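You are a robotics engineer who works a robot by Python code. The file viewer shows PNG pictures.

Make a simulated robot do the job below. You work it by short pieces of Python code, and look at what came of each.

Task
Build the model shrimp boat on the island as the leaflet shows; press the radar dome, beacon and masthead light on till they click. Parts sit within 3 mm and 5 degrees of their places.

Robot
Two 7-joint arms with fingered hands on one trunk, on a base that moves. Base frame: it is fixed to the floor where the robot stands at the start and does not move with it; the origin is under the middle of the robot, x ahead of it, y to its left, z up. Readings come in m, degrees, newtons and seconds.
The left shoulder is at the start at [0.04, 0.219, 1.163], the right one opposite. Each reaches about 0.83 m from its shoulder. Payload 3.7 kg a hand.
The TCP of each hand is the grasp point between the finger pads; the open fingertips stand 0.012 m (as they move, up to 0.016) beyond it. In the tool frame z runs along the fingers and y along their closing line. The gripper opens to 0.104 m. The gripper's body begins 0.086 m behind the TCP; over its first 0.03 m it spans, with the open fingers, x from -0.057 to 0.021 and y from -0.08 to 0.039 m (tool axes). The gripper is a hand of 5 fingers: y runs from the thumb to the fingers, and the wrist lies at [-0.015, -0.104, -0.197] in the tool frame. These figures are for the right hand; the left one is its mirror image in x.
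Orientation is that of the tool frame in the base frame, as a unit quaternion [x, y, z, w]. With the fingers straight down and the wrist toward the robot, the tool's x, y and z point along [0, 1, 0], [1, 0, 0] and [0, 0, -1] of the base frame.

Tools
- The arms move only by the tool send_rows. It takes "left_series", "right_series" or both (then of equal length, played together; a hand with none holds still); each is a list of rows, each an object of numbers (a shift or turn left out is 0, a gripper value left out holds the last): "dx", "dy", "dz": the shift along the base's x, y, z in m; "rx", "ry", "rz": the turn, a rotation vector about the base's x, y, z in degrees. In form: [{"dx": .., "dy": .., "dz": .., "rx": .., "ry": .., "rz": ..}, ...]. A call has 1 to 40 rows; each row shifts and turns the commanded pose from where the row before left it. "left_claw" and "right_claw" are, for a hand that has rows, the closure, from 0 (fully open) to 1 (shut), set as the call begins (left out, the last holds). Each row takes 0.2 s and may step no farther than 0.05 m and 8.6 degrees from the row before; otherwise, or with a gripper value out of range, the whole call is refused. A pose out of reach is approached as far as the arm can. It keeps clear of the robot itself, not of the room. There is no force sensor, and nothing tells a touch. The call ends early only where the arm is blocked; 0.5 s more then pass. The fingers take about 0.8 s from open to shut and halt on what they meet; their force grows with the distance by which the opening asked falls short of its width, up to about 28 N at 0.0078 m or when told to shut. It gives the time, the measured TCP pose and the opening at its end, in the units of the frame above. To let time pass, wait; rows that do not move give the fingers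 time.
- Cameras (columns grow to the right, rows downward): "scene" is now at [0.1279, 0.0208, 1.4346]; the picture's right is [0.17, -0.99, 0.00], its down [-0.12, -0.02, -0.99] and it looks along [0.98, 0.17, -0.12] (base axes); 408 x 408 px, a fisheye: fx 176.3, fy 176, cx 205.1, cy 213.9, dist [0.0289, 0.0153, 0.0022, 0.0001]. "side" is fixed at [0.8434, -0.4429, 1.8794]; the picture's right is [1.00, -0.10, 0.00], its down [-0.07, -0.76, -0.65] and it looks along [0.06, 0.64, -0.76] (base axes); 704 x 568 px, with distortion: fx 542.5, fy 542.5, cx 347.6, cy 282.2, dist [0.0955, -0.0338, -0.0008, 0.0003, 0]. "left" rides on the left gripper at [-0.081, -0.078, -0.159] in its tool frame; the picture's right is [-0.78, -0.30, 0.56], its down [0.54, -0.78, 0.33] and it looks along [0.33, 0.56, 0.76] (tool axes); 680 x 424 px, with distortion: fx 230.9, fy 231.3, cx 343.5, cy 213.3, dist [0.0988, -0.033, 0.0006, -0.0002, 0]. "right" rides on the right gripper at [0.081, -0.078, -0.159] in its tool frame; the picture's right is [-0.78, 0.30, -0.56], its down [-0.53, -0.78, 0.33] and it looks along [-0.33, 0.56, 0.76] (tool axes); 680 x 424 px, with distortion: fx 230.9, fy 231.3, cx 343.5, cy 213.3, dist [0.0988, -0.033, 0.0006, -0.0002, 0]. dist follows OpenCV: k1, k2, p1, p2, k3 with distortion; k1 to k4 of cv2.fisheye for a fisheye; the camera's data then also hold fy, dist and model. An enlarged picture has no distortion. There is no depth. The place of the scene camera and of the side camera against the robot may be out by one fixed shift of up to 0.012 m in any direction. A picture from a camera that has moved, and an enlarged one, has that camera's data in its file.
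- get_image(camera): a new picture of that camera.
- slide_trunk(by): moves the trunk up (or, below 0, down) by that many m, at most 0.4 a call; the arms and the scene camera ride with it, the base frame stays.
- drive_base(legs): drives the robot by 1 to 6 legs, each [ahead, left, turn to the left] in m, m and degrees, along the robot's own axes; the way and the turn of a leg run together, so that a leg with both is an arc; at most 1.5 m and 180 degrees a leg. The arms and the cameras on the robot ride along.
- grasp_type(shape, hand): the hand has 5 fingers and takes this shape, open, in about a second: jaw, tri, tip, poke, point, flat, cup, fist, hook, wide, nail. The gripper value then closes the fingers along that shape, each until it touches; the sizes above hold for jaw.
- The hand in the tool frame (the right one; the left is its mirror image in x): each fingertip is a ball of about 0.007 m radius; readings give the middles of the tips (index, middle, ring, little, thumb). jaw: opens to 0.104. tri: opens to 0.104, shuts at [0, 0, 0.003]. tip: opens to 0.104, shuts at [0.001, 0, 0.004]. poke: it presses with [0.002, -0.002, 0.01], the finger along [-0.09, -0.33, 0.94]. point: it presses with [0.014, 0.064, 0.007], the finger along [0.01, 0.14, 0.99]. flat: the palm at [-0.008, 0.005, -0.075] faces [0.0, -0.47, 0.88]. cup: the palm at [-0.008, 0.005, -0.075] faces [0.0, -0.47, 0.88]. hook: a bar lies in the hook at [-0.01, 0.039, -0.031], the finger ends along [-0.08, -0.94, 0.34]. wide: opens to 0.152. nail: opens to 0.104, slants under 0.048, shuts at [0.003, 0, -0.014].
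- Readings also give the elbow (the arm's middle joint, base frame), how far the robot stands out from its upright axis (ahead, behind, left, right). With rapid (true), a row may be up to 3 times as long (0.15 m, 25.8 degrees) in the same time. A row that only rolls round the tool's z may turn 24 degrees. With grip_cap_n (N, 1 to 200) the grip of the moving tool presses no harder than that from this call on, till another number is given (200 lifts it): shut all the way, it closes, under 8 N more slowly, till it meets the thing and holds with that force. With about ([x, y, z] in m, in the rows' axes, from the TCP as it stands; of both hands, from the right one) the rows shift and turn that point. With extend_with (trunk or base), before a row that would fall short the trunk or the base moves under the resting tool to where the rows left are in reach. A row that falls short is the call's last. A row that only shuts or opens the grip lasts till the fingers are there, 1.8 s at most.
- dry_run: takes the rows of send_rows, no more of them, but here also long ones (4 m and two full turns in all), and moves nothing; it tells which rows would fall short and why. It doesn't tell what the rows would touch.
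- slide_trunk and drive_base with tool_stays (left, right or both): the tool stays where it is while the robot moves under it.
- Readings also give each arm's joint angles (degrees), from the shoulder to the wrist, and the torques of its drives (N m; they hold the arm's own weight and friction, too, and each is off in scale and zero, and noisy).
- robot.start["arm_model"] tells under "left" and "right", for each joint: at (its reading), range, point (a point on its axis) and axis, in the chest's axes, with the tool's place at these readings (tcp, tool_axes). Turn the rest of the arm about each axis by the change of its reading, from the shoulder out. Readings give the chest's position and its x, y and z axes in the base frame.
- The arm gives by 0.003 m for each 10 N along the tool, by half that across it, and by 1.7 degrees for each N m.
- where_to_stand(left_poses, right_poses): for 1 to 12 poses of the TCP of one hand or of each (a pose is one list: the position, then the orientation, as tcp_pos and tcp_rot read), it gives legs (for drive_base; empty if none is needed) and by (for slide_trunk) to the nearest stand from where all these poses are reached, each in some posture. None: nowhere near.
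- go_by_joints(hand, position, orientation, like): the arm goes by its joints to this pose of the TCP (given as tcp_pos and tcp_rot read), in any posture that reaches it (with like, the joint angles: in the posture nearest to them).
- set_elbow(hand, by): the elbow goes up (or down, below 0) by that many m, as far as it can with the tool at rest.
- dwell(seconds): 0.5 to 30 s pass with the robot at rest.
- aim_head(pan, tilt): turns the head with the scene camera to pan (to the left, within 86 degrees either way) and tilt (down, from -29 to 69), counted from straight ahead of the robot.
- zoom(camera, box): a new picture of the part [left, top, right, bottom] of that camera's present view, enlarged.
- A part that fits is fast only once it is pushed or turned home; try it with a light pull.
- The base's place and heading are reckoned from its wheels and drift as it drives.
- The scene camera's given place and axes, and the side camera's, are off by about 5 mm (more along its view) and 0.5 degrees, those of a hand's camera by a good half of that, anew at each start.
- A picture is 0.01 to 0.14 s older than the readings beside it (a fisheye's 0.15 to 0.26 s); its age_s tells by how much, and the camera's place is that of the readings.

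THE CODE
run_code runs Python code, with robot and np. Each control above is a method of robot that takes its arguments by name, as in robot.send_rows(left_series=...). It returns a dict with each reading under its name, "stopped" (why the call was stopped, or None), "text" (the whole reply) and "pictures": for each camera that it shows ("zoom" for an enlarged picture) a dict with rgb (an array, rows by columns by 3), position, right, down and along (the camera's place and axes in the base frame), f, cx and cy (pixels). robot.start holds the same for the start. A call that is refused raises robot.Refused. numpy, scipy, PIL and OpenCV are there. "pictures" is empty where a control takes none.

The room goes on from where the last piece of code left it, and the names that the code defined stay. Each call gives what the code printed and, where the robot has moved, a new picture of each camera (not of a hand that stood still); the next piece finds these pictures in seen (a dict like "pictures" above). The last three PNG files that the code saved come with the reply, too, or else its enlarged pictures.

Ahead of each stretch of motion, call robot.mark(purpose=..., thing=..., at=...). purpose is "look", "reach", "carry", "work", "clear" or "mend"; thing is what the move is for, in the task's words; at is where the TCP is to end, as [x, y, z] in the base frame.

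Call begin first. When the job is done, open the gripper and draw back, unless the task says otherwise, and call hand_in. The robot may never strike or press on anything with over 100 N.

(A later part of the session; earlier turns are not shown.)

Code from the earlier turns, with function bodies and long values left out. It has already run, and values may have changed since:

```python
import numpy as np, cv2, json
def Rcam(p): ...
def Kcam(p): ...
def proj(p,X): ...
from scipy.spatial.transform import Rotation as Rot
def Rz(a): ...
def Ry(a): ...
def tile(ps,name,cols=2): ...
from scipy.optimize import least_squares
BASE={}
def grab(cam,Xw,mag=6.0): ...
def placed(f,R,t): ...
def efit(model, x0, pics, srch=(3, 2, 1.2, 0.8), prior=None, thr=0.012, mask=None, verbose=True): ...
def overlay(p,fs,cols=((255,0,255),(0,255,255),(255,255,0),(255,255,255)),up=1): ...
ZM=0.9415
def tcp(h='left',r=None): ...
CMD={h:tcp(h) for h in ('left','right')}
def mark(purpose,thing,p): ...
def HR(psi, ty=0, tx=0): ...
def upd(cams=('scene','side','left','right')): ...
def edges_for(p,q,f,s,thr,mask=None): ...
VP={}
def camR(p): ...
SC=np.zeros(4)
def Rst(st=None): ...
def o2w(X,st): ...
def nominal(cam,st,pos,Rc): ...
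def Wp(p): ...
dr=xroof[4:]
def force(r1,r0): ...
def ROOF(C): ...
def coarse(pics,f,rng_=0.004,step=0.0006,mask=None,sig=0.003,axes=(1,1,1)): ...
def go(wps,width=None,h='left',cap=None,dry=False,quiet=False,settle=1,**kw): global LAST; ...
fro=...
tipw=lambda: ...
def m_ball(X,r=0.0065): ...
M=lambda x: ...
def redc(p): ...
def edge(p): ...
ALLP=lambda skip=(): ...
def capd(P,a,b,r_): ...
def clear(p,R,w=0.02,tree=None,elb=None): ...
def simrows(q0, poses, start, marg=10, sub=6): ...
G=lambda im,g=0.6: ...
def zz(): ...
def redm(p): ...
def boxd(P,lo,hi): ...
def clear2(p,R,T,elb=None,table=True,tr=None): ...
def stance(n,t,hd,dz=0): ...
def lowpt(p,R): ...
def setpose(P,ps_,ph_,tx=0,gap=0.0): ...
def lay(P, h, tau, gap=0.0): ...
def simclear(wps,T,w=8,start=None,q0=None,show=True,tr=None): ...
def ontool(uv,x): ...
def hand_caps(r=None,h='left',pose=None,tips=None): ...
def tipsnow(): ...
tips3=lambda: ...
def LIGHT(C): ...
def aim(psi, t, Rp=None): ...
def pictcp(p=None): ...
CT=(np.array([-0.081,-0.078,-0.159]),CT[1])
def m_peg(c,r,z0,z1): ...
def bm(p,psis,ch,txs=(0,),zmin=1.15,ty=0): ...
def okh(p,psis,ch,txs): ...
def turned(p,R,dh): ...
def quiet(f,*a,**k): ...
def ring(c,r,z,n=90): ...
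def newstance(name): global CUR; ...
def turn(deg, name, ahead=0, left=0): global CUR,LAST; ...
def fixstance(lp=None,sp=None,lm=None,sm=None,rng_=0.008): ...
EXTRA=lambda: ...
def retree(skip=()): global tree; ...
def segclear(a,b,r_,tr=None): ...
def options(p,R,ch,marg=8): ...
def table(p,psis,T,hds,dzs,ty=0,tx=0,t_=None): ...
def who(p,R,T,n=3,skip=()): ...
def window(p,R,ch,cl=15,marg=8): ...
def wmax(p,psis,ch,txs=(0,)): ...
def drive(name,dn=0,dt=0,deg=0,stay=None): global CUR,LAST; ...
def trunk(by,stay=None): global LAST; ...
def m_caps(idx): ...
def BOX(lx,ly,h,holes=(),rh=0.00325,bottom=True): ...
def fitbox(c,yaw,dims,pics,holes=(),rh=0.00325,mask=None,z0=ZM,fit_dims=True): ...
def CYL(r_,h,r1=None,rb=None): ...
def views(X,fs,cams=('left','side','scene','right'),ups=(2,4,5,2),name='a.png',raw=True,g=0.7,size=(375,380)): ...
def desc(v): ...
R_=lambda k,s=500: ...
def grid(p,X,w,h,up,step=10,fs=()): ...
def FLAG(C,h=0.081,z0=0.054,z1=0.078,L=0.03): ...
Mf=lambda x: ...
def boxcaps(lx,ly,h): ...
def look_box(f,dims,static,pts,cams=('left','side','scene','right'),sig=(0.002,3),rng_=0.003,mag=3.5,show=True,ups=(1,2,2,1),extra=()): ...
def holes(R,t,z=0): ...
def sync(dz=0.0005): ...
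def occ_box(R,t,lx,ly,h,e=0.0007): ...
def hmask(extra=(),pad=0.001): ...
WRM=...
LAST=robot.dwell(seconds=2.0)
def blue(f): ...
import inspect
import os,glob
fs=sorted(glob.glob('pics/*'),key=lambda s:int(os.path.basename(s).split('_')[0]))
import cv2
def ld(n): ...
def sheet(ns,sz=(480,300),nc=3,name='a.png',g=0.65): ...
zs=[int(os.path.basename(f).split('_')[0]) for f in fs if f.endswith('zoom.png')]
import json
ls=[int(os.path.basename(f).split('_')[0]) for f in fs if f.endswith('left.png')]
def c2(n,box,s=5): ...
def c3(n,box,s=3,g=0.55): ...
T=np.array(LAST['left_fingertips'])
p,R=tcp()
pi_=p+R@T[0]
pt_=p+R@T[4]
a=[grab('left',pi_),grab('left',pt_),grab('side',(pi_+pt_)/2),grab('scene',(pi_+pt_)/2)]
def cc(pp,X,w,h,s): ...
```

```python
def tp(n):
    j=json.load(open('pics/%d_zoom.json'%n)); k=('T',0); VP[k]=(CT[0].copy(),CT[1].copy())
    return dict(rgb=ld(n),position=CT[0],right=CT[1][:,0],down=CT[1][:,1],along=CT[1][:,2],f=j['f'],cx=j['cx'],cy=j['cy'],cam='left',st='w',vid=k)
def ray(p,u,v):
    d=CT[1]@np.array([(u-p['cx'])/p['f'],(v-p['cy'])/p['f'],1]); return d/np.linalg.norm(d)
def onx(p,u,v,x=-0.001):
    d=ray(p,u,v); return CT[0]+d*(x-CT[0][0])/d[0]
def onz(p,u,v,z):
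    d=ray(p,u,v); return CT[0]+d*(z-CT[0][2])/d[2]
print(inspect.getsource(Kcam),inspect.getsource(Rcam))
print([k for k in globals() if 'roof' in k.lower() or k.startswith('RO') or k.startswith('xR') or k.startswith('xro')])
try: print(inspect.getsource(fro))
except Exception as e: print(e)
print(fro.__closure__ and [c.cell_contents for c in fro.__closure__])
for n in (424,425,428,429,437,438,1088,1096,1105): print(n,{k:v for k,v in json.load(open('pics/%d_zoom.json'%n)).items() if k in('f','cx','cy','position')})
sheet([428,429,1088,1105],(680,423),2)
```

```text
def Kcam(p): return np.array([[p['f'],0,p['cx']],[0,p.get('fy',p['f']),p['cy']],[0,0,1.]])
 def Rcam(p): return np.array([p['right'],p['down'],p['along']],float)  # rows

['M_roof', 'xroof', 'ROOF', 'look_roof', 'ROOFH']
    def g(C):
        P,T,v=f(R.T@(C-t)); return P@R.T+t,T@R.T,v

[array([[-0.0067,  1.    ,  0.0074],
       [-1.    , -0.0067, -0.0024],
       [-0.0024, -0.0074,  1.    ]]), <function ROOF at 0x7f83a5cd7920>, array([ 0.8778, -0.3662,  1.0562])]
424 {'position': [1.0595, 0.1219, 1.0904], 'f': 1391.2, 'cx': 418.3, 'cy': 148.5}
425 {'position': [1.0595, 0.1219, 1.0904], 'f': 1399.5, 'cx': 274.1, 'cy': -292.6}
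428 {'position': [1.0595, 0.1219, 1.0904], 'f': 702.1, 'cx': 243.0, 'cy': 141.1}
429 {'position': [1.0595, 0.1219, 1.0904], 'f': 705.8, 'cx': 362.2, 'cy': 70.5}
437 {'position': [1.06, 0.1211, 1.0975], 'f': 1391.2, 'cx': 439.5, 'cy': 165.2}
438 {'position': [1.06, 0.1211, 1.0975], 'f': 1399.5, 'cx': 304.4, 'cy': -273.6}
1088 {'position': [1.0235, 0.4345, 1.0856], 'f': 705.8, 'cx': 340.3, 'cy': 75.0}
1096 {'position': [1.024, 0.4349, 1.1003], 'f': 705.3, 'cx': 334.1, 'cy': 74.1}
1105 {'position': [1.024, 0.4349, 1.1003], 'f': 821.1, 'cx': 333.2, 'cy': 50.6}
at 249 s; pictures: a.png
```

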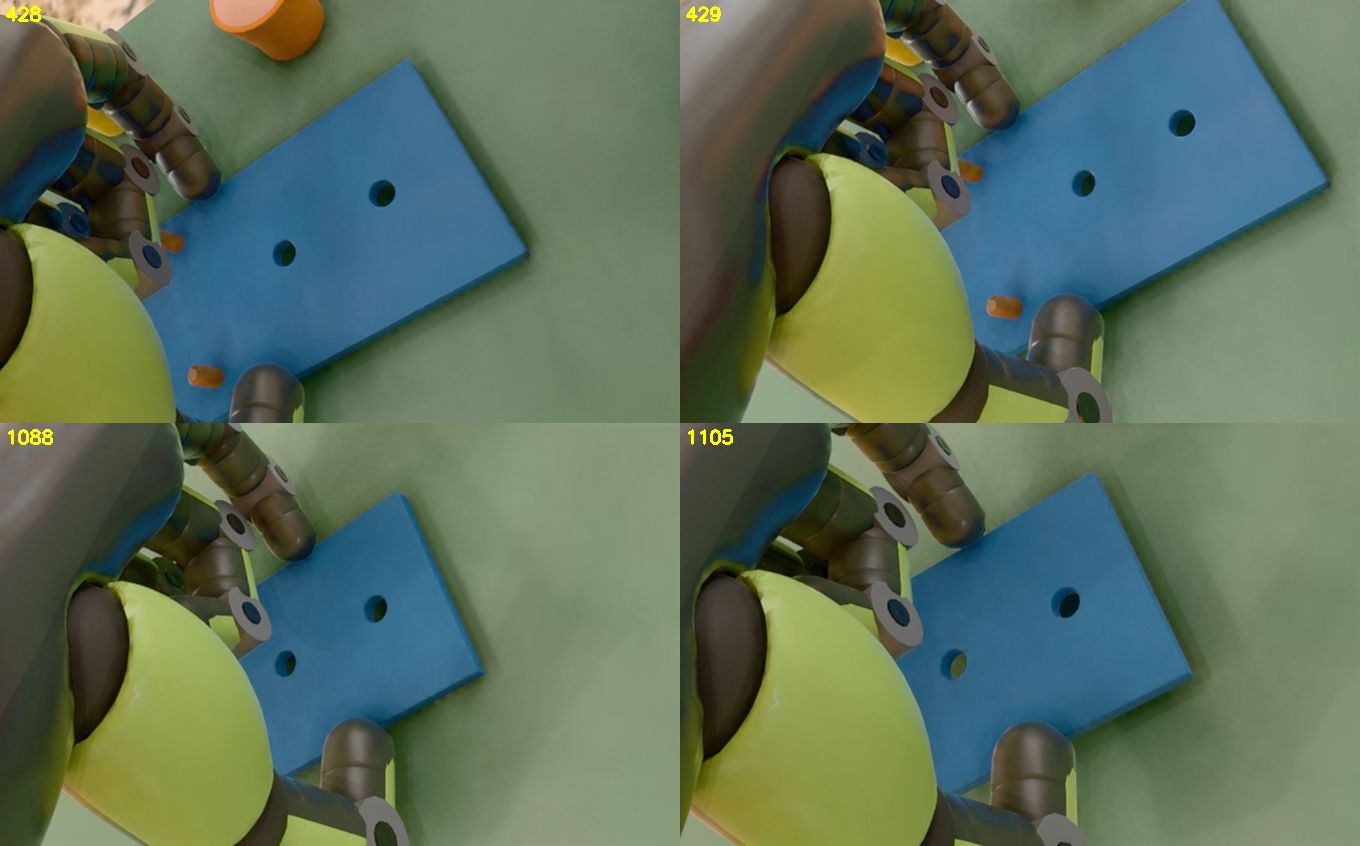

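```python
def geo(n,idx,th,eI,eT,holes,hs=0.030):
    p=tp(n); I=onx(p,*idx); Tm=onx(p,*th)
    from scipy.optimize import brentq
    z=brentq(lambda z: np.linalg.norm(onz(p,*holes[0],z)-onz(p,*holes[1],z))-hs,-0.05,0.05)
    def edge(e,z):
        a,b=onz(p,*e[0],z),onz(p,*e[1],z); return (a+(b-a)*(0-a[0])/(b[0]-a[0]))[1]
    print(n,'index',(1000*I).round(1),'thumb',(1000*Tm).round(1),'top z by holes %.1f'%(1000*z))
    for zz in (z-0.002,z-0.001,z,z+0.001,z+0.002):
        yi,yt=edge(eI,zz),edge(eT,zz); print('   z %.1f width %.1f | index dy %.1f dz %.1f r %.1f| thumb dy %.1f dz %.1f r %.1f'%(1000*zz,1000*(yi-yt),1000*(I[1]-yi),1000*(zz-I[2]),1000*np.hypot(I[1]-yi,zz-I[2]),1000*(yt-Tm[1]),1000*(zz-Tm[2]),1000*np.hypot(yt-Tm[1],zz-Tm[2])))
geo(429,(313,104),(387,328),[(340,113),(510,0)],[(420,304),(649,182)],[(404,183),(502,122)])
geo(1088,(290,112),(357,330),[(316,117),(402,68)],[(388,301),(483,249)],[(286,240),(375,185)])
geo(1105,(272,92),(353,342),[(305,112),(414,50)],[(392,313),(512,251)],[(274,240),(385,178)])
# check on the present picture
for k,P in (('index',T[0]),('thumb',T[4])):
    pp=a[0 if k=='index' else 1]; c=CT[1].T@(P-CT[0]); print(k,P,pp['f']*c[:2]/c[2]+[pp['cx'],pp['cy']])
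tile([G(a[0]['rgb'],0.6),G(a[1]['rgb'],0.6)],'a.png',2)
```

```text
429 index [ -1.   26.5 -15.2] thumb [ -1.  -36.5 -14.6] top z by holes -5.4
   z -7.4 width 57.3 | index dy 2.2 dz 7.8 r 8.1| thumb dy 3.4 dz 7.1 r 7.9
   z -6.4 width 57.7 | index dy 1.5 dz 8.8 r 8.9| thumb dy 3.7 dz 8.1 r 8.9
   z -5.4 width 58.1 | index dy 0.9 dz 9.8 r 9.8| thumb dy 4.0 dz 9.1 r 10.0
   z -4.4 width 58.4 | index dy 0.2 dz 10.8 r 10.8| thumb dy 4.3 dz 10.1 r 11.0
   z -3.4 width 58.8 | index dy -0.5 dz 11.8 r 11.8| thumb dy 4.6 dz 11.1 r 12.1
1088 index [ -1.   24.8 -16.4] thumb [ -1.  -36.1 -17.8] top z by holes -8.9
   z -10.9 width 54.4 | index dy 2.0 dz 5.5 r 5.9| thumb dy 4.5 dz 6.9 r 8.3
   z -9.9 width 54.7 | index dy 1.3 dz 6.5 r 6.7| thumb dy 4.9 dz 7.9 r 9.3
   z -8.9 width 55.0 | index dy 0.7 dz 7.5 r 7.6| thumb dy 5.2 dz 8.9 r 10.3
   z -7.9 width 55.3 | index dy 0.1 dz 8.5 r 8.5| thumb dy 5.5 dz 9.9 r 11.3
   z -6.9 width 55.6 | index dy -0.6 dz 9.5 r 9.5| thumb dy 5.8 dz 10.9 r 12.4
1105 index [ -1.   25.  -17.4] thumb [ -1. -35. -17.] top z by holes -15.4
   z -17.4 width 49.3 | index dy 9.2 dz -0.1 r 9.2| thumb dy 1.4 dz -0.4 r 1.5
   z -16.4 width 49.6 | index dy 8.6 dz 0.9 r 8.6| thumb dy 1.7 dz 0.6 r 1.8
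   z -15.4 width 49.9 | index dy 8.0 dz 1.9 r 8.2| thumb dy 2.0 dz 1.6 r 2.6
   z -14.4 width 50.3 | index dy 7.4 dz 2.9 r 7.9| thumb dy 2.3 dz 2.6 r 3.5
   z -13.4 width 50.6 | index dy 6.7 dz 3.9 r 7.8| thumb dy 2.6 dz 3.6 r 4.4
index [-0.0015  0.0289 -0.0134] [335.6924 199.7746]
thumb [-0.0017 -0.0308 -0.0149] [334.3538 189.1183]
at 249 s; pictures: a.png
```

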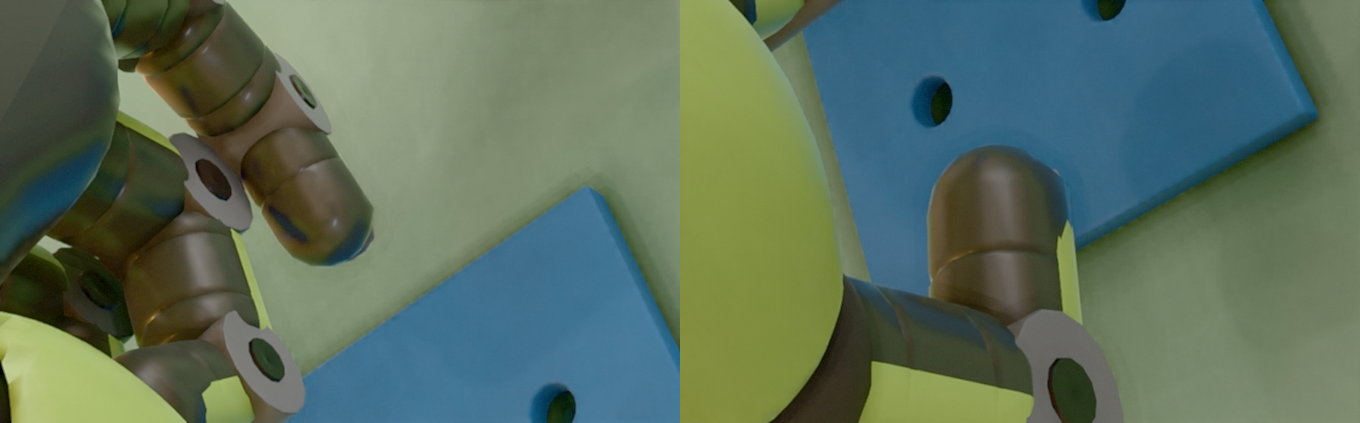

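```python
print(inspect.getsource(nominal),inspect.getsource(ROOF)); print(SC)
b=BASE['left']; pos,Rc=nominal('left',b['st'],b['position'],camR(b)); Rt_=camR(b)@CT[1].T; t_=o2w(np.array(b['position'])-Rt_@CT[0],b['st']); Rt_=Rst(b['st'])@Rt_
CTc=(Rt_.T@(pos-t_),Rt_.T@Rc); print(CTc[0],CTc[0]/(1+SC[0]),np.degrees(Rot.from_matrix(CT[1].T@CTc[1]).as_rotvec()))
for k,P in (('index',T[0]),('thumb',T[4])):
    pp=a[0 if k=='index' else 1]; c=CTc[1].T@(P*(1+SC[0])-CTc[0]); print(k,P,pp['f']*c[:2]/c[2]+[pp['cx'],pp['cy']])
print(WRM.__closure__ and [c.cell_contents for c in WRM.__closure__])
```

```text
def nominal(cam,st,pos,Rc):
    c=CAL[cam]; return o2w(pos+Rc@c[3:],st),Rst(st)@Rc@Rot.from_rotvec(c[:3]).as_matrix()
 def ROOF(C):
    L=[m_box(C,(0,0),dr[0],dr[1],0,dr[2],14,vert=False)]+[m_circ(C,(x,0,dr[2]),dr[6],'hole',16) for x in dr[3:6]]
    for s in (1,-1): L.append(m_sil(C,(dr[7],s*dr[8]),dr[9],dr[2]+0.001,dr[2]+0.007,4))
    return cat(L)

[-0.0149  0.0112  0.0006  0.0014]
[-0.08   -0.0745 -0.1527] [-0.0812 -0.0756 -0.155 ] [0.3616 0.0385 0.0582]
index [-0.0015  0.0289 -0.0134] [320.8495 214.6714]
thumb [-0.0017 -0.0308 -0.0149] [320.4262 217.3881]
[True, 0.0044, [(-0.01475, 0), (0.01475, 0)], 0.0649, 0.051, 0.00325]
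at 249 s; pictures: none, as the robot has not moved
```

```python
def tp(n):
    j=json.load(open('pics/%d_zoom.json'%n)); k=('T',0); VP[k]=(CTc[0].copy(),CTc[1].copy())
    return dict(rgb=ld(n),position=CT[0],right=CT[1][:,0],down=CT[1][:,1],along=CT[1][:,2],f=j['f'],cx=j['cx'],cy=j['cy'],cam='left',st='w',vid=k)
def ray(p,u,v):
    d=CTc[1]@np.array([(u-p['cx'])/p['f'],(v-p['cy'])/p['f'],1]); return d/np.linalg.norm(d)
def onx(p,u,v,x=-0.0015):
    d=ray(p,u,v); return CTc[0]+d*(x-CTc[0][0])/d[0]
def onz(p,u,v,z):
    d=ray(p,u,v); return CTc[0]+d*(z-CTc[0][2])/d[2]
def platefit(n,M,holes,hx,idx,th,W,thick):
    p=tp(n); from scipy.optimize import brentq
    z=brentq(lambda z: np.linalg.norm(onz(p,*holes[0],z)-onz(p,*holes[1],z))-abs(hx[1]-hx[0]),-0.05,0.05)
    A,B=onz(p,*holes[0],z),onz(p,*holes[1],z); ex=(B-A)/(hx[1]-hx[0]); ez=np.array([0,0,-1.]); R0=np.stack([ex,np.cross(ez,ex),ez],1); t0=A-ex*hx[0]-ez*thick
    I=onx(p,*idx); Tm=onx(p,*th)
    def mask(pp,q,P,uv):
        v=np.ones(len(P),bool)
        for c,r in ((idx,45),(th,55)): v&=np.linalg.norm(uv-np.array(c),axis=1)>r*p['f']/705
        return v&(uv[:,0]>(idx[0]-25))
    Mm=lambda x: placed(M,Rot.from_rotvec(x[3:]).as_matrix()@R0,t0+x[:3])
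    x=efit(Mm,np.zeros(6),[p],srch=(2,1.2,0.8,0.5),mask=mask,prior=[0.005]*3+[0.1]*3); R=Rot.from_rotvec(x[3:]).as_matrix()@R0; t=t0+x[:3]
    out=[]
    for nm,P in (('index',I),('thumb',Tm)):
        l=R.T@(P-t); dy=abs(l[1])-W/2; dz=l[2]-thick; out.append('%s tool %s dy %.1f dz %.1f r %.1f'%(nm,(1000*P).round(1),1000*dy,1000*dz,1000*np.hypot(dy,dz)))
    print(n,'tilt',np.degrees(R[:2,2]).round(1),' | '.join(out)); return overlay(p,[Mm(x)])
print(dr)
hx=sorted(dr[3:6]); print(hx)
ims=[platefit(1088,WRM,[(286,240),(375,185)],(-0.01475,0.01475),(290,112),(357,330),0.051,0.0044),
platefit(1105,WRM,[(274,240),(385,178)],(-0.01475,0.01475),(272,92),(353,342),0.051,0.0044),
platefit(1096,WRM,[(283,238),(379,184)],(-0.01475,0.01475),(282,110),(352,323),0.051,0.0044),
platefit(429,ROOF,[(404,183),(502,122)],(hx[1],hx[2]) if hx[2]-hx[1]<0.035 else (hx[1],hx[0]),(313,104),(387,328),dr[1],dr[2])]
tile([G(i,0.7) for i in ims],'a.png',2)
```

```text
[ 0.1279  0.0572  0.0042  0.0422  0.0126 -0.0425  0.0033 -0.017   0.0197  0.0023]
[np.float64(-0.04253738700075332), np.float64(0.012617027328364037), np.float64(0.04217187508718151)]
  fit: [('left', 68, 68, 0.04)]
1088 tilt [-0.1 -0.2] index tool [ -1.5  28.3 -11.8] dy 3.7 dz 5.2 r 6.4 | thumb tool [ -1.5 -32.1 -13.4] dy 5.7 dz 6.9 r 9.0
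  fit: [('left', 42, 54, 0.08)]
1105 tilt [-3.2  4. ] index tool [ -1.5  28.4 -12.8] dy 5.3 dz 5.9 r 7.9 | thumb tool [ -1.5 -31.1 -12.6] dy 3.0 dz 1.6 r 3.4
  fit: [('left', 41, 50, 0.12)]
1096 tilt [-0.3  2.5] index tool [ -1.5  28.4 -12.6] dy 7.4 dz 1.2 r 7.5 | thumb tool [ -1.5 -30.7 -12. ] dy 0.5 dz -1.9 r 2.0
  fit: [('left', 84, 90, 0.07)]
429 tilt [-0.7  0.4] index tool [ -1.5  29.9 -10.6] dy 1.2 dz 9.0 r 9.1 | thumb tool [ -1.5 -32.5 -10.2] dy 4.0 dz 8.2 r 9.1
at 249 s; pictures: a.png
```

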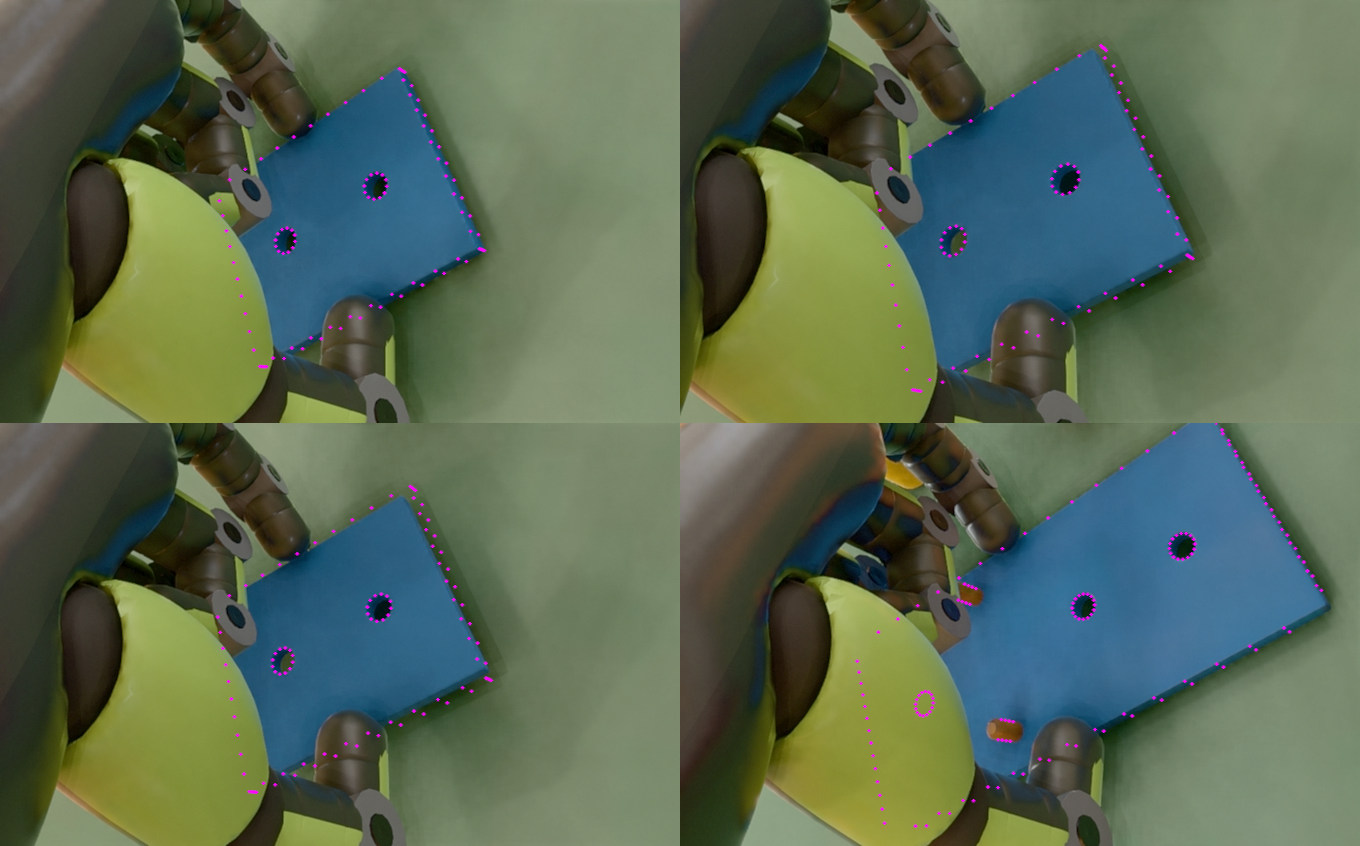

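```python
def platefit2(n,pts,idx,th,W=0.051,thick=0.0044):
    p=tp(n); L=np.array([[-0.01475,0,thick],[0.01475,0,thick],[0.03245,0.0255,thick],[0.03245,-0.0255,thick]])
    R0=np.array([[-1,0,0],[0,1,0],[0,0,-1.]]); t0=np.array([0,0,-0.003])
    f=lambda x:(np.atleast_2d(proj(Wp(p),L@(Rot.from_rotvec(x[3:]).as_matrix()@R0).T+t0+x[:3]))-np.array(pts)).ravel()
    x=least_squares(f,np.zeros(6),x_scale=0.001).x; R0=Rot.from_rotvec(x[3:]).as_matrix()@R0; t0=t0+x[:3]
    I=onx(p,*idx); Tm=onx(p,*th)
    def mask(pp,q,P,uv):
        v=np.ones(len(P),bool)
        for c,r in ((idx,40),(th,50)): v&=np.linalg.norm(uv-np.array(c),axis=1)>r*p['f']/705
        return v&((uv[:,0]>(idx[0]-25)))
    Mm=lambda x: placed(WRM,Rot.from_rotvec(x[3:]).as_matrix()@R0,t0+x[:3])
    x=efit(Mm,np.zeros(6),[p],srch=(0.8,0.5,0.4),mask=mask,prior=[0.005]*3+[0.1]*3); R=Rot.from_rotvec(x[3:]).as_matrix()@R0; t=t0+x[:3]
    out=[]
    for nm,P in (('index',I),('thumb',Tm)):
        l=R.T@(P-t); dy=abs(l[1])-W/2; dz=l[2]-thick; out.append('%s x %.1f dy %.1f dz %.1f r %.1f'%(nm,1000*l[0],1000*dy,1000*dz,1000*np.hypot(dy,dz)))
    print(n,'tilt',np.degrees(R[:2,2]).round(1),'yaw',np.degrees(R[1,0]).round(1),' | '.join(out)); return overlay(p,[Mm(x)])
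ims=[platefit2(1088,[(286,240),(375,185),(399,70),(480,248)],(290,112),(357,330)),
platefit2(1096,[(283,238),(379,184),(403,75),(486,247)],(282,110),(352,323)),
platefit2(1105,[(274,240),(385,178),(412,52),(510,251)],(272,92),(353,342))]
tile([G(i,0.7) for i in ims],'a.png',2)
```

```text
fit: [('left', 68, 68, 0.04)]
1088 tilt [-0.1 -0.2] yaw -0.4 index x 1.2 dy 3.7 dz 5.2 r 6.4 | thumb x 1.6 dy 5.7 dz 7.0 r 9.0
  fit: [('left', 59, 60, 0.08)]
1096 tilt [-7.3  0.3] yaw 0.8 index x -0.1 dy 3.4 dz 8.4 r 9.1 | thumb x -0.9 dy 4.6 dz 7.6 r 8.9
  fit: [('left', 59, 60, 0.07)]
1105 tilt [-7.2  0.3] yaw 0.8 index x -0.1 dy 3.5 dz 8.6 r 9.3 | thumb x -0.9 dy 5.0 dz 8.2 r 9.6
at 249 s; pictures: a.png
```

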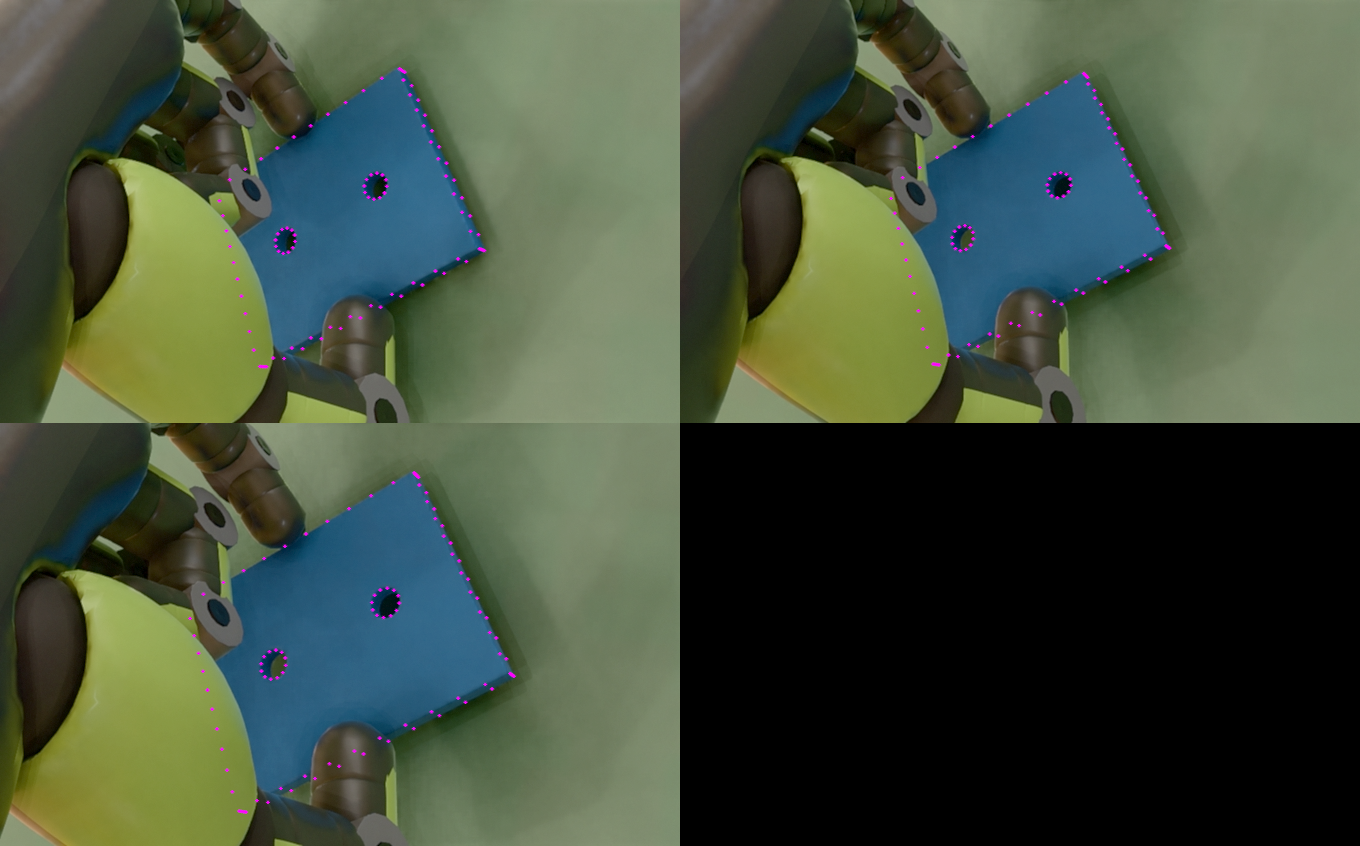

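```python
def tpic(p):
    k=('T',0); VP[k]=(CTc[0].copy(),CTc[1].copy()); q=dict(p); q.update(position=CT[0],right=CT[1][:,0],down=CT[1][:,1],along=CT[1][:,2],cam='left',st='w',vid=k); return q
def plate_tool(R0,t0,M=WRM,W=0.051,thick=0.0044,new=True,tilts=(0,),save='a.png',mag=3.3):
    # pose of the plate in the tool frame from the hand camera alone
    if new: upd()
    pc,Rc_=pictcp(); X=pc+Rc_@t0; p0=grab('left',X,mag); p=tpic(p0); hm=hmask()
    q0=Wp(p0); mask=lambda pp,q,P,uv: hm(p0,q0,P@Rc_.T+pc,uv)
    best=None
    for tl in tilts:
        R1=R0@Ry(tl); t1=t0+coarse([p],placed(M,R1,t0),0.003,0.0005,mask,sig=0.003)
        Mm=lambda x: placed(M,Rot.from_rotvec(x[3:]).as_matrix()@R1,t1+x[:3])
        x=efit(Mm,np.zeros(6),[p],srch=(1.5,1.0,0.6,0.4),mask=mask,prior=[0.005]*3+[0.1]*3); R=Rot.from_rotvec(x[3:]).as_matrix()@R1; t=t1+x[:3]
        D=edges_for(p,Wp(p),placed(M,R,t),0.4,0.012,mask); sc=0 if D is None else (np.abs(((np.atleast_2d(proj(Wp(p),D[0]))-D[1])*D[2]).sum(1))<0.7).sum()
        if best is None or sc>best[0]: best=(sc,R,t)
    sc,R,t=best; Tt=np.array(LAST['left_fingertips'])*(1+SC[0]); out=[]
    for nm,P in (('index',Tt[0]),('thumb',Tt[4])):
        l=R.T@(P-t); dy=abs(l[1])-W/2; dz=l[2]-thick; out.append('%s x %.1f dy %.1f dz %.1f r %.1f'%(nm,1000*l[0],1000*dy,1000*dz,1000*np.hypot(dy,dz)))
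    print('  score',sc,'t',(1000*t).round(1),'tilt',np.degrees(R[:2,2]).round(1),'yaw',np.degrees(R[1,0]).round(1),' | '.join(out))
    im=G(overlay(p,[placed(M,R,t),m_ball(Tt[0],0.0066),m_ball(Tt[4],0.0078)],up=2),0.7)
    if save: tile([im],save,1)
    return R,t
upd(); pc,Rc_=pictcp(); print(pc,CMD['left'][0])
Rw=Rz(35.8); tw=np.array([1.1163,-0.0827,ZM])
R0=Rc_.T@Rw; t0=Rc_.T@(tw-pc); print(R0.round(2),t0)
Rp,tpl=plate_tool(R0,t0,new=False)
print('map',pc+Rc_@tpl,np.degrees(np.arctan2((Rc_@Rp)[1,0],(Rc_@Rp)[0,0])),np.degrees((Rc_@Rp)[:2,2]))
ps=[grab('side',tw,6)]; x,f_=fitbox(tw[:2],35.8,(0.0649,0.051,0.0044),ps,holes=[(-0.01475,0),(0.01475,0)],mask=hmask(),fit_dims=False)
```

```text
[ 1.1186 -0.0856  0.9537] [ 1.1179 -0.0859  0.9515]
[[ 1.   -0.01  0.01]
 [-0.01 -1.   -0.  ]
 [ 0.01  0.   -1.  ]] [-0.0003 -0.0037  0.0122]
  fit: [('left', 70, 72, 0.05)]
  score 68 t [ 0.4 -4.7 10.9] tilt [ 0.2 -0.1] yaw -1.0 index x -2.6 dy 7.7 dz 19.7 r 21.1 | thumb x -1.7 dy 0.1 dz 21.3 r 21.3
map [ 1.1163 -0.0815  0.9427] 35.98106172309926 [-0.1719 -0.0146]
  fit: [('side', 74, 76, 0.07)]
  c [ 1.1157 -0.083 ] yaw 36.23 dims [64.9 51.   4.4]
at 249 s; pictures: a.png
```

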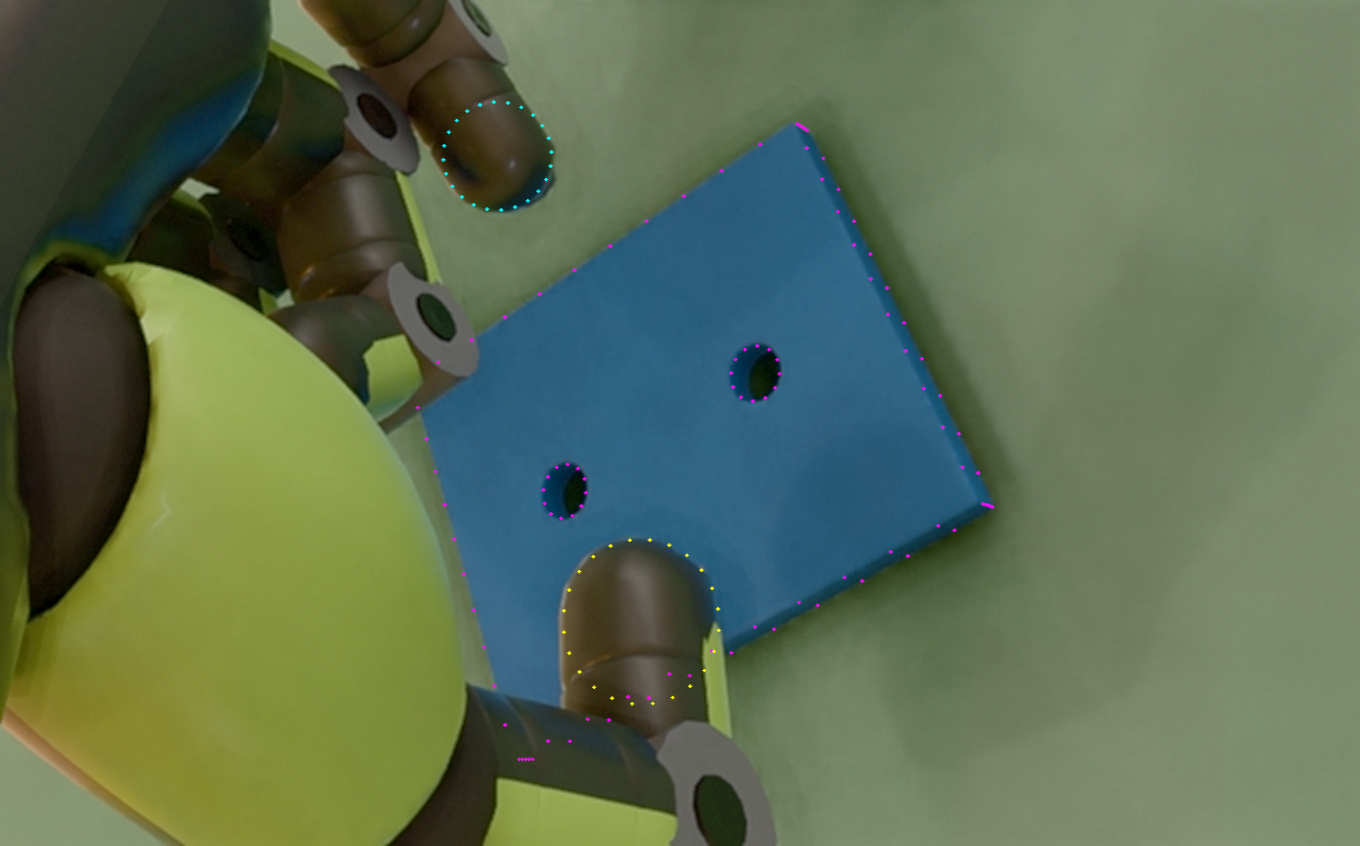

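```python
p0,R0h=CMD['left']
d=R0h@np.array([0.0020,-0.0044,0]); d[2]=0
Rg=HR(-53.9)
pg=p0+d+[0,0,-0.0128]
print(np.degrees(Rot.from_matrix(Rg@R0h.T).as_rotvec()),pg)
r_h=LAST
mark('mend','wheelhouse roof',pg)
go([(p0+d+[0,0,-0.005],Rg,0.004),(pg,Rg,0.004)],width=0.0475,settle=1)
print(LAST['left_fingertips']); force(LAST,r_h)
Rp,tpl=plate_tool(Rz(1.0)@Rp,np.array([-0.0016,-0.0003,tpl[2]-0.0128]))
```

```text
[0.     0.     0.9549] [ 1.117  -0.0811  0.9387]
t 251.0 stopped None | tcp [ 1.1163 -0.0793  0.9407] err mm [-0.8  1.9  2. ] deg [0.37 0.14 0.14] | w 0.0468 | q [102, 90, -127, 46, 143, -51, -65] elbow [0.792 0.018 1.217] chest z 1.2186
[[-0.0013, 0.0315, -0.0138], [0.0085, -0.0043, -0.0467], [0.025, -0.0066, -0.0548], [0.036, -0.0075, -0.061], [-0.0011, -0.0307, -0.0147]]
  dtorque [-0.99  0.39 -1.12 -0.1  -0.14 -0.06 -0.04] force on hand ~ [-0.6 -0.3  3.4]
  fit: [('left', 70, 70, 0.04)]
  score 67 t [-2.1 -0.2 -0.9] tilt [-0.1 -0.2] yaw 0.2 index x 0.9 dy 5.8 dz 8.2 r 10.0 | thumb x 0.9 dy 4.5 dz 9.3 r 10.3
at 251 s; pictures: scene, left, side, a.png
```

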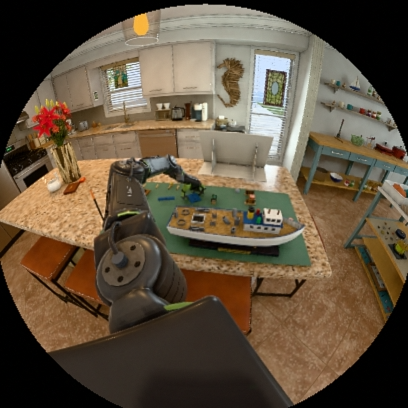

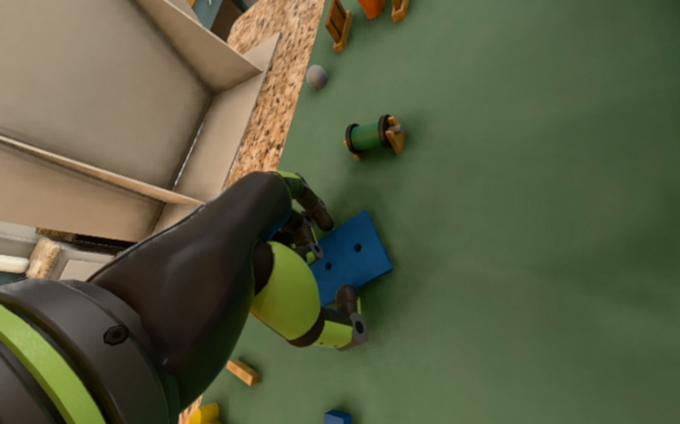

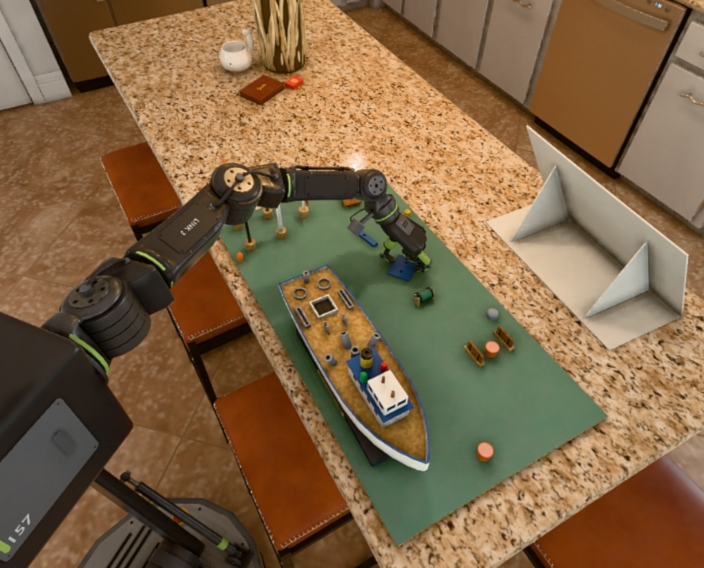

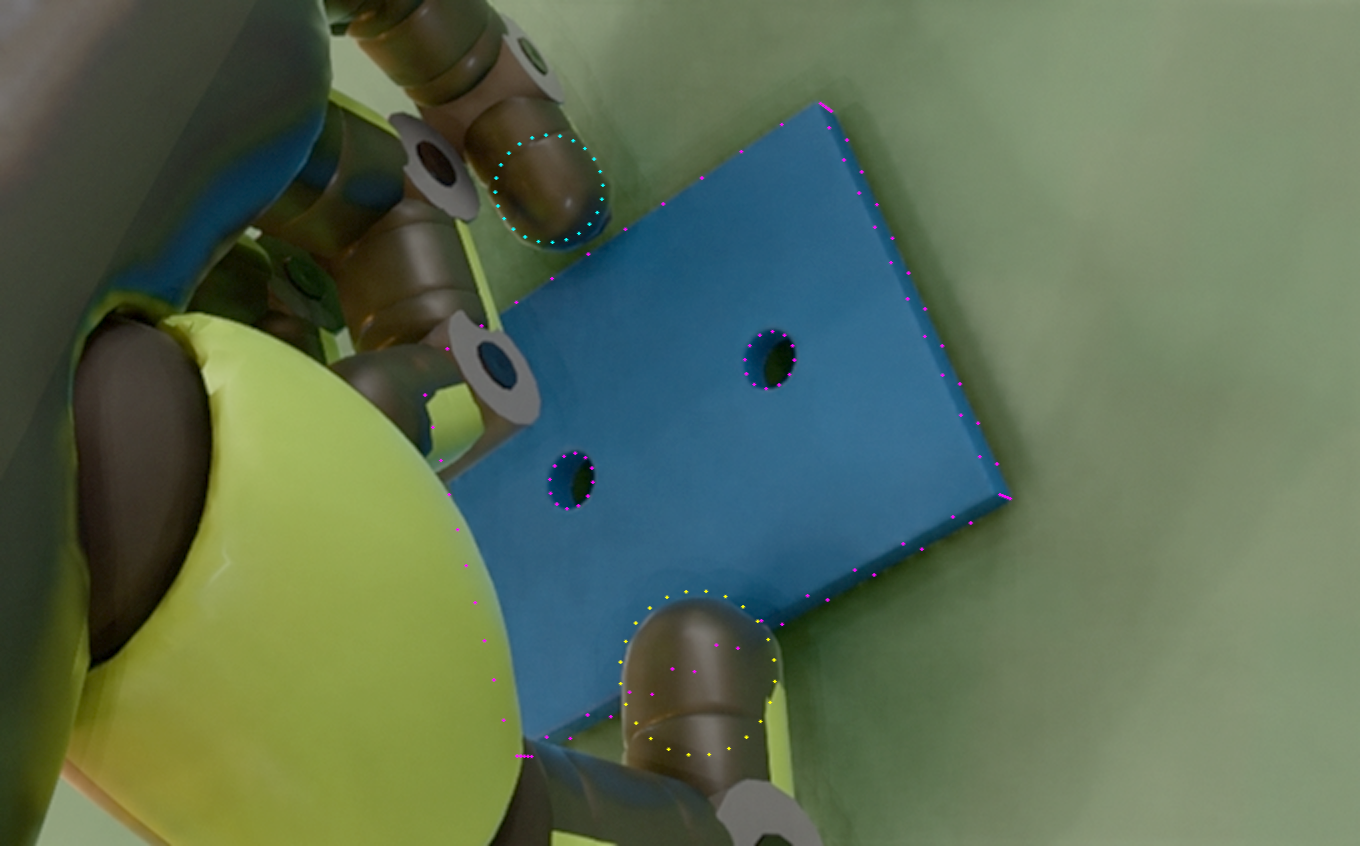

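```python
def tipviews(name='a.png'):
    T=np.array(LAST['left_fingertips'])*(1+SC[0]); p,R=pictcp(); pi_=p+R@T[0]; pt_=p+R@T[4]
    a=[grab('left',pi_),grab('left',pt_),grab('side',(pi_+pt_)/2),grab('scene',(pi_+pt_)/2)]
    tile([cc(a[0],pi_,240,200,2),cc(a[1],pt_,240,200,2),cc(a[2],pt_,120,100,4),cc(a[2],pi_,120,100,4),cc(a[3],pt_,80,67,6),cc(a[3],pi_,80,67,6)],name,3); return a
a=tipviews()
```

```text
at 251 s; pictures: a.png
```

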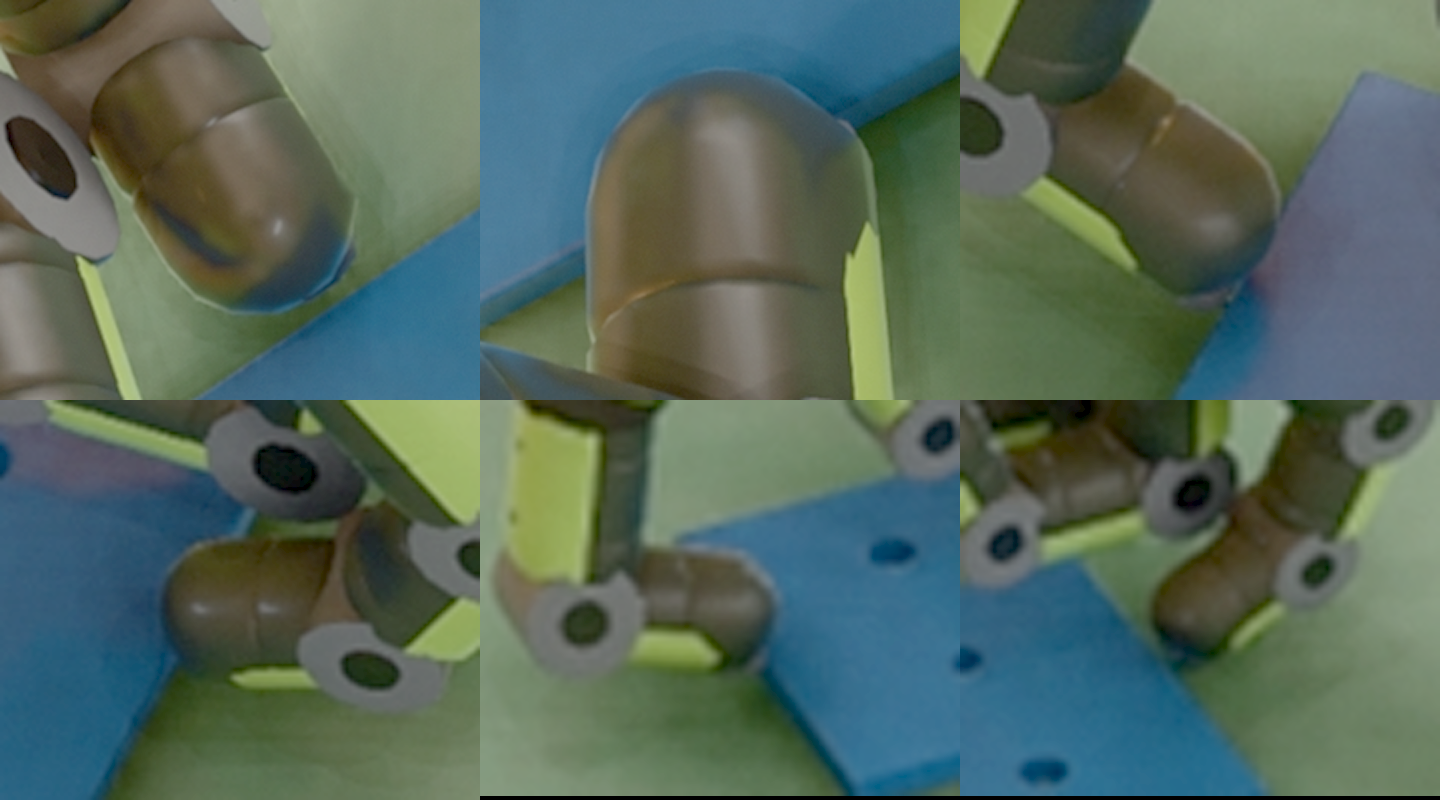

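```python
r_a=LAST
pg=CMD['left'][0]+Rg@np.array([-0.0004,-0.0005,0])+[0,0,-0.0012]
go([(pg,Rg,0.002)],width=0.0515,settle=1)
print(LAST['left_fingertips']); force(LAST,r_h); force(LAST,r_a)
Rp,tpl=plate_tool(Rp,tpl+[0.0004,0.0005,-0.0015],save='b.png'); a=tipviews()
```

```text
t 252.1 stopped None | tcp [ 1.1157 -0.0816  0.9369] err mm [-0.7 -0.6 -0.7] deg [0.26 0.12 0.14] | w 0.0507 | q [102, 90, -127, 46, 143, -51, -66] elbow [0.792 0.018 1.217] chest z 1.2189
[[0.0001, 0.0329, -0.0123], [0.0085, -0.0043, -0.0467], [0.025, -0.0066, -0.0548], [0.036, -0.0075, -0.061], [0.0, -0.0331, -0.0137]]
  dtorque [-0.44  1.59 -0.24  0.03 -0.18 -0.03  0.02] force on hand ~ [ 2.7 -2.  -1.7]
  dtorque [ 0.55  1.2   0.88  0.13 -0.04  0.03  0.06] force on hand ~ [ 3.3 -1.7 -5.1]
  fit: [('left', 68, 68, 0.05)]
  score 67 t [-1.7 -0.1 -2.8] tilt [-0.2 -0.4] yaw 0.3 index x 2.0 dy 7.0 dz 4.7 r 8.5 | thumb x 1.6 dy 7.0 dz 6.5 r 9.5
at 252 s; pictures: scene, left, side, b.png, a.png
```

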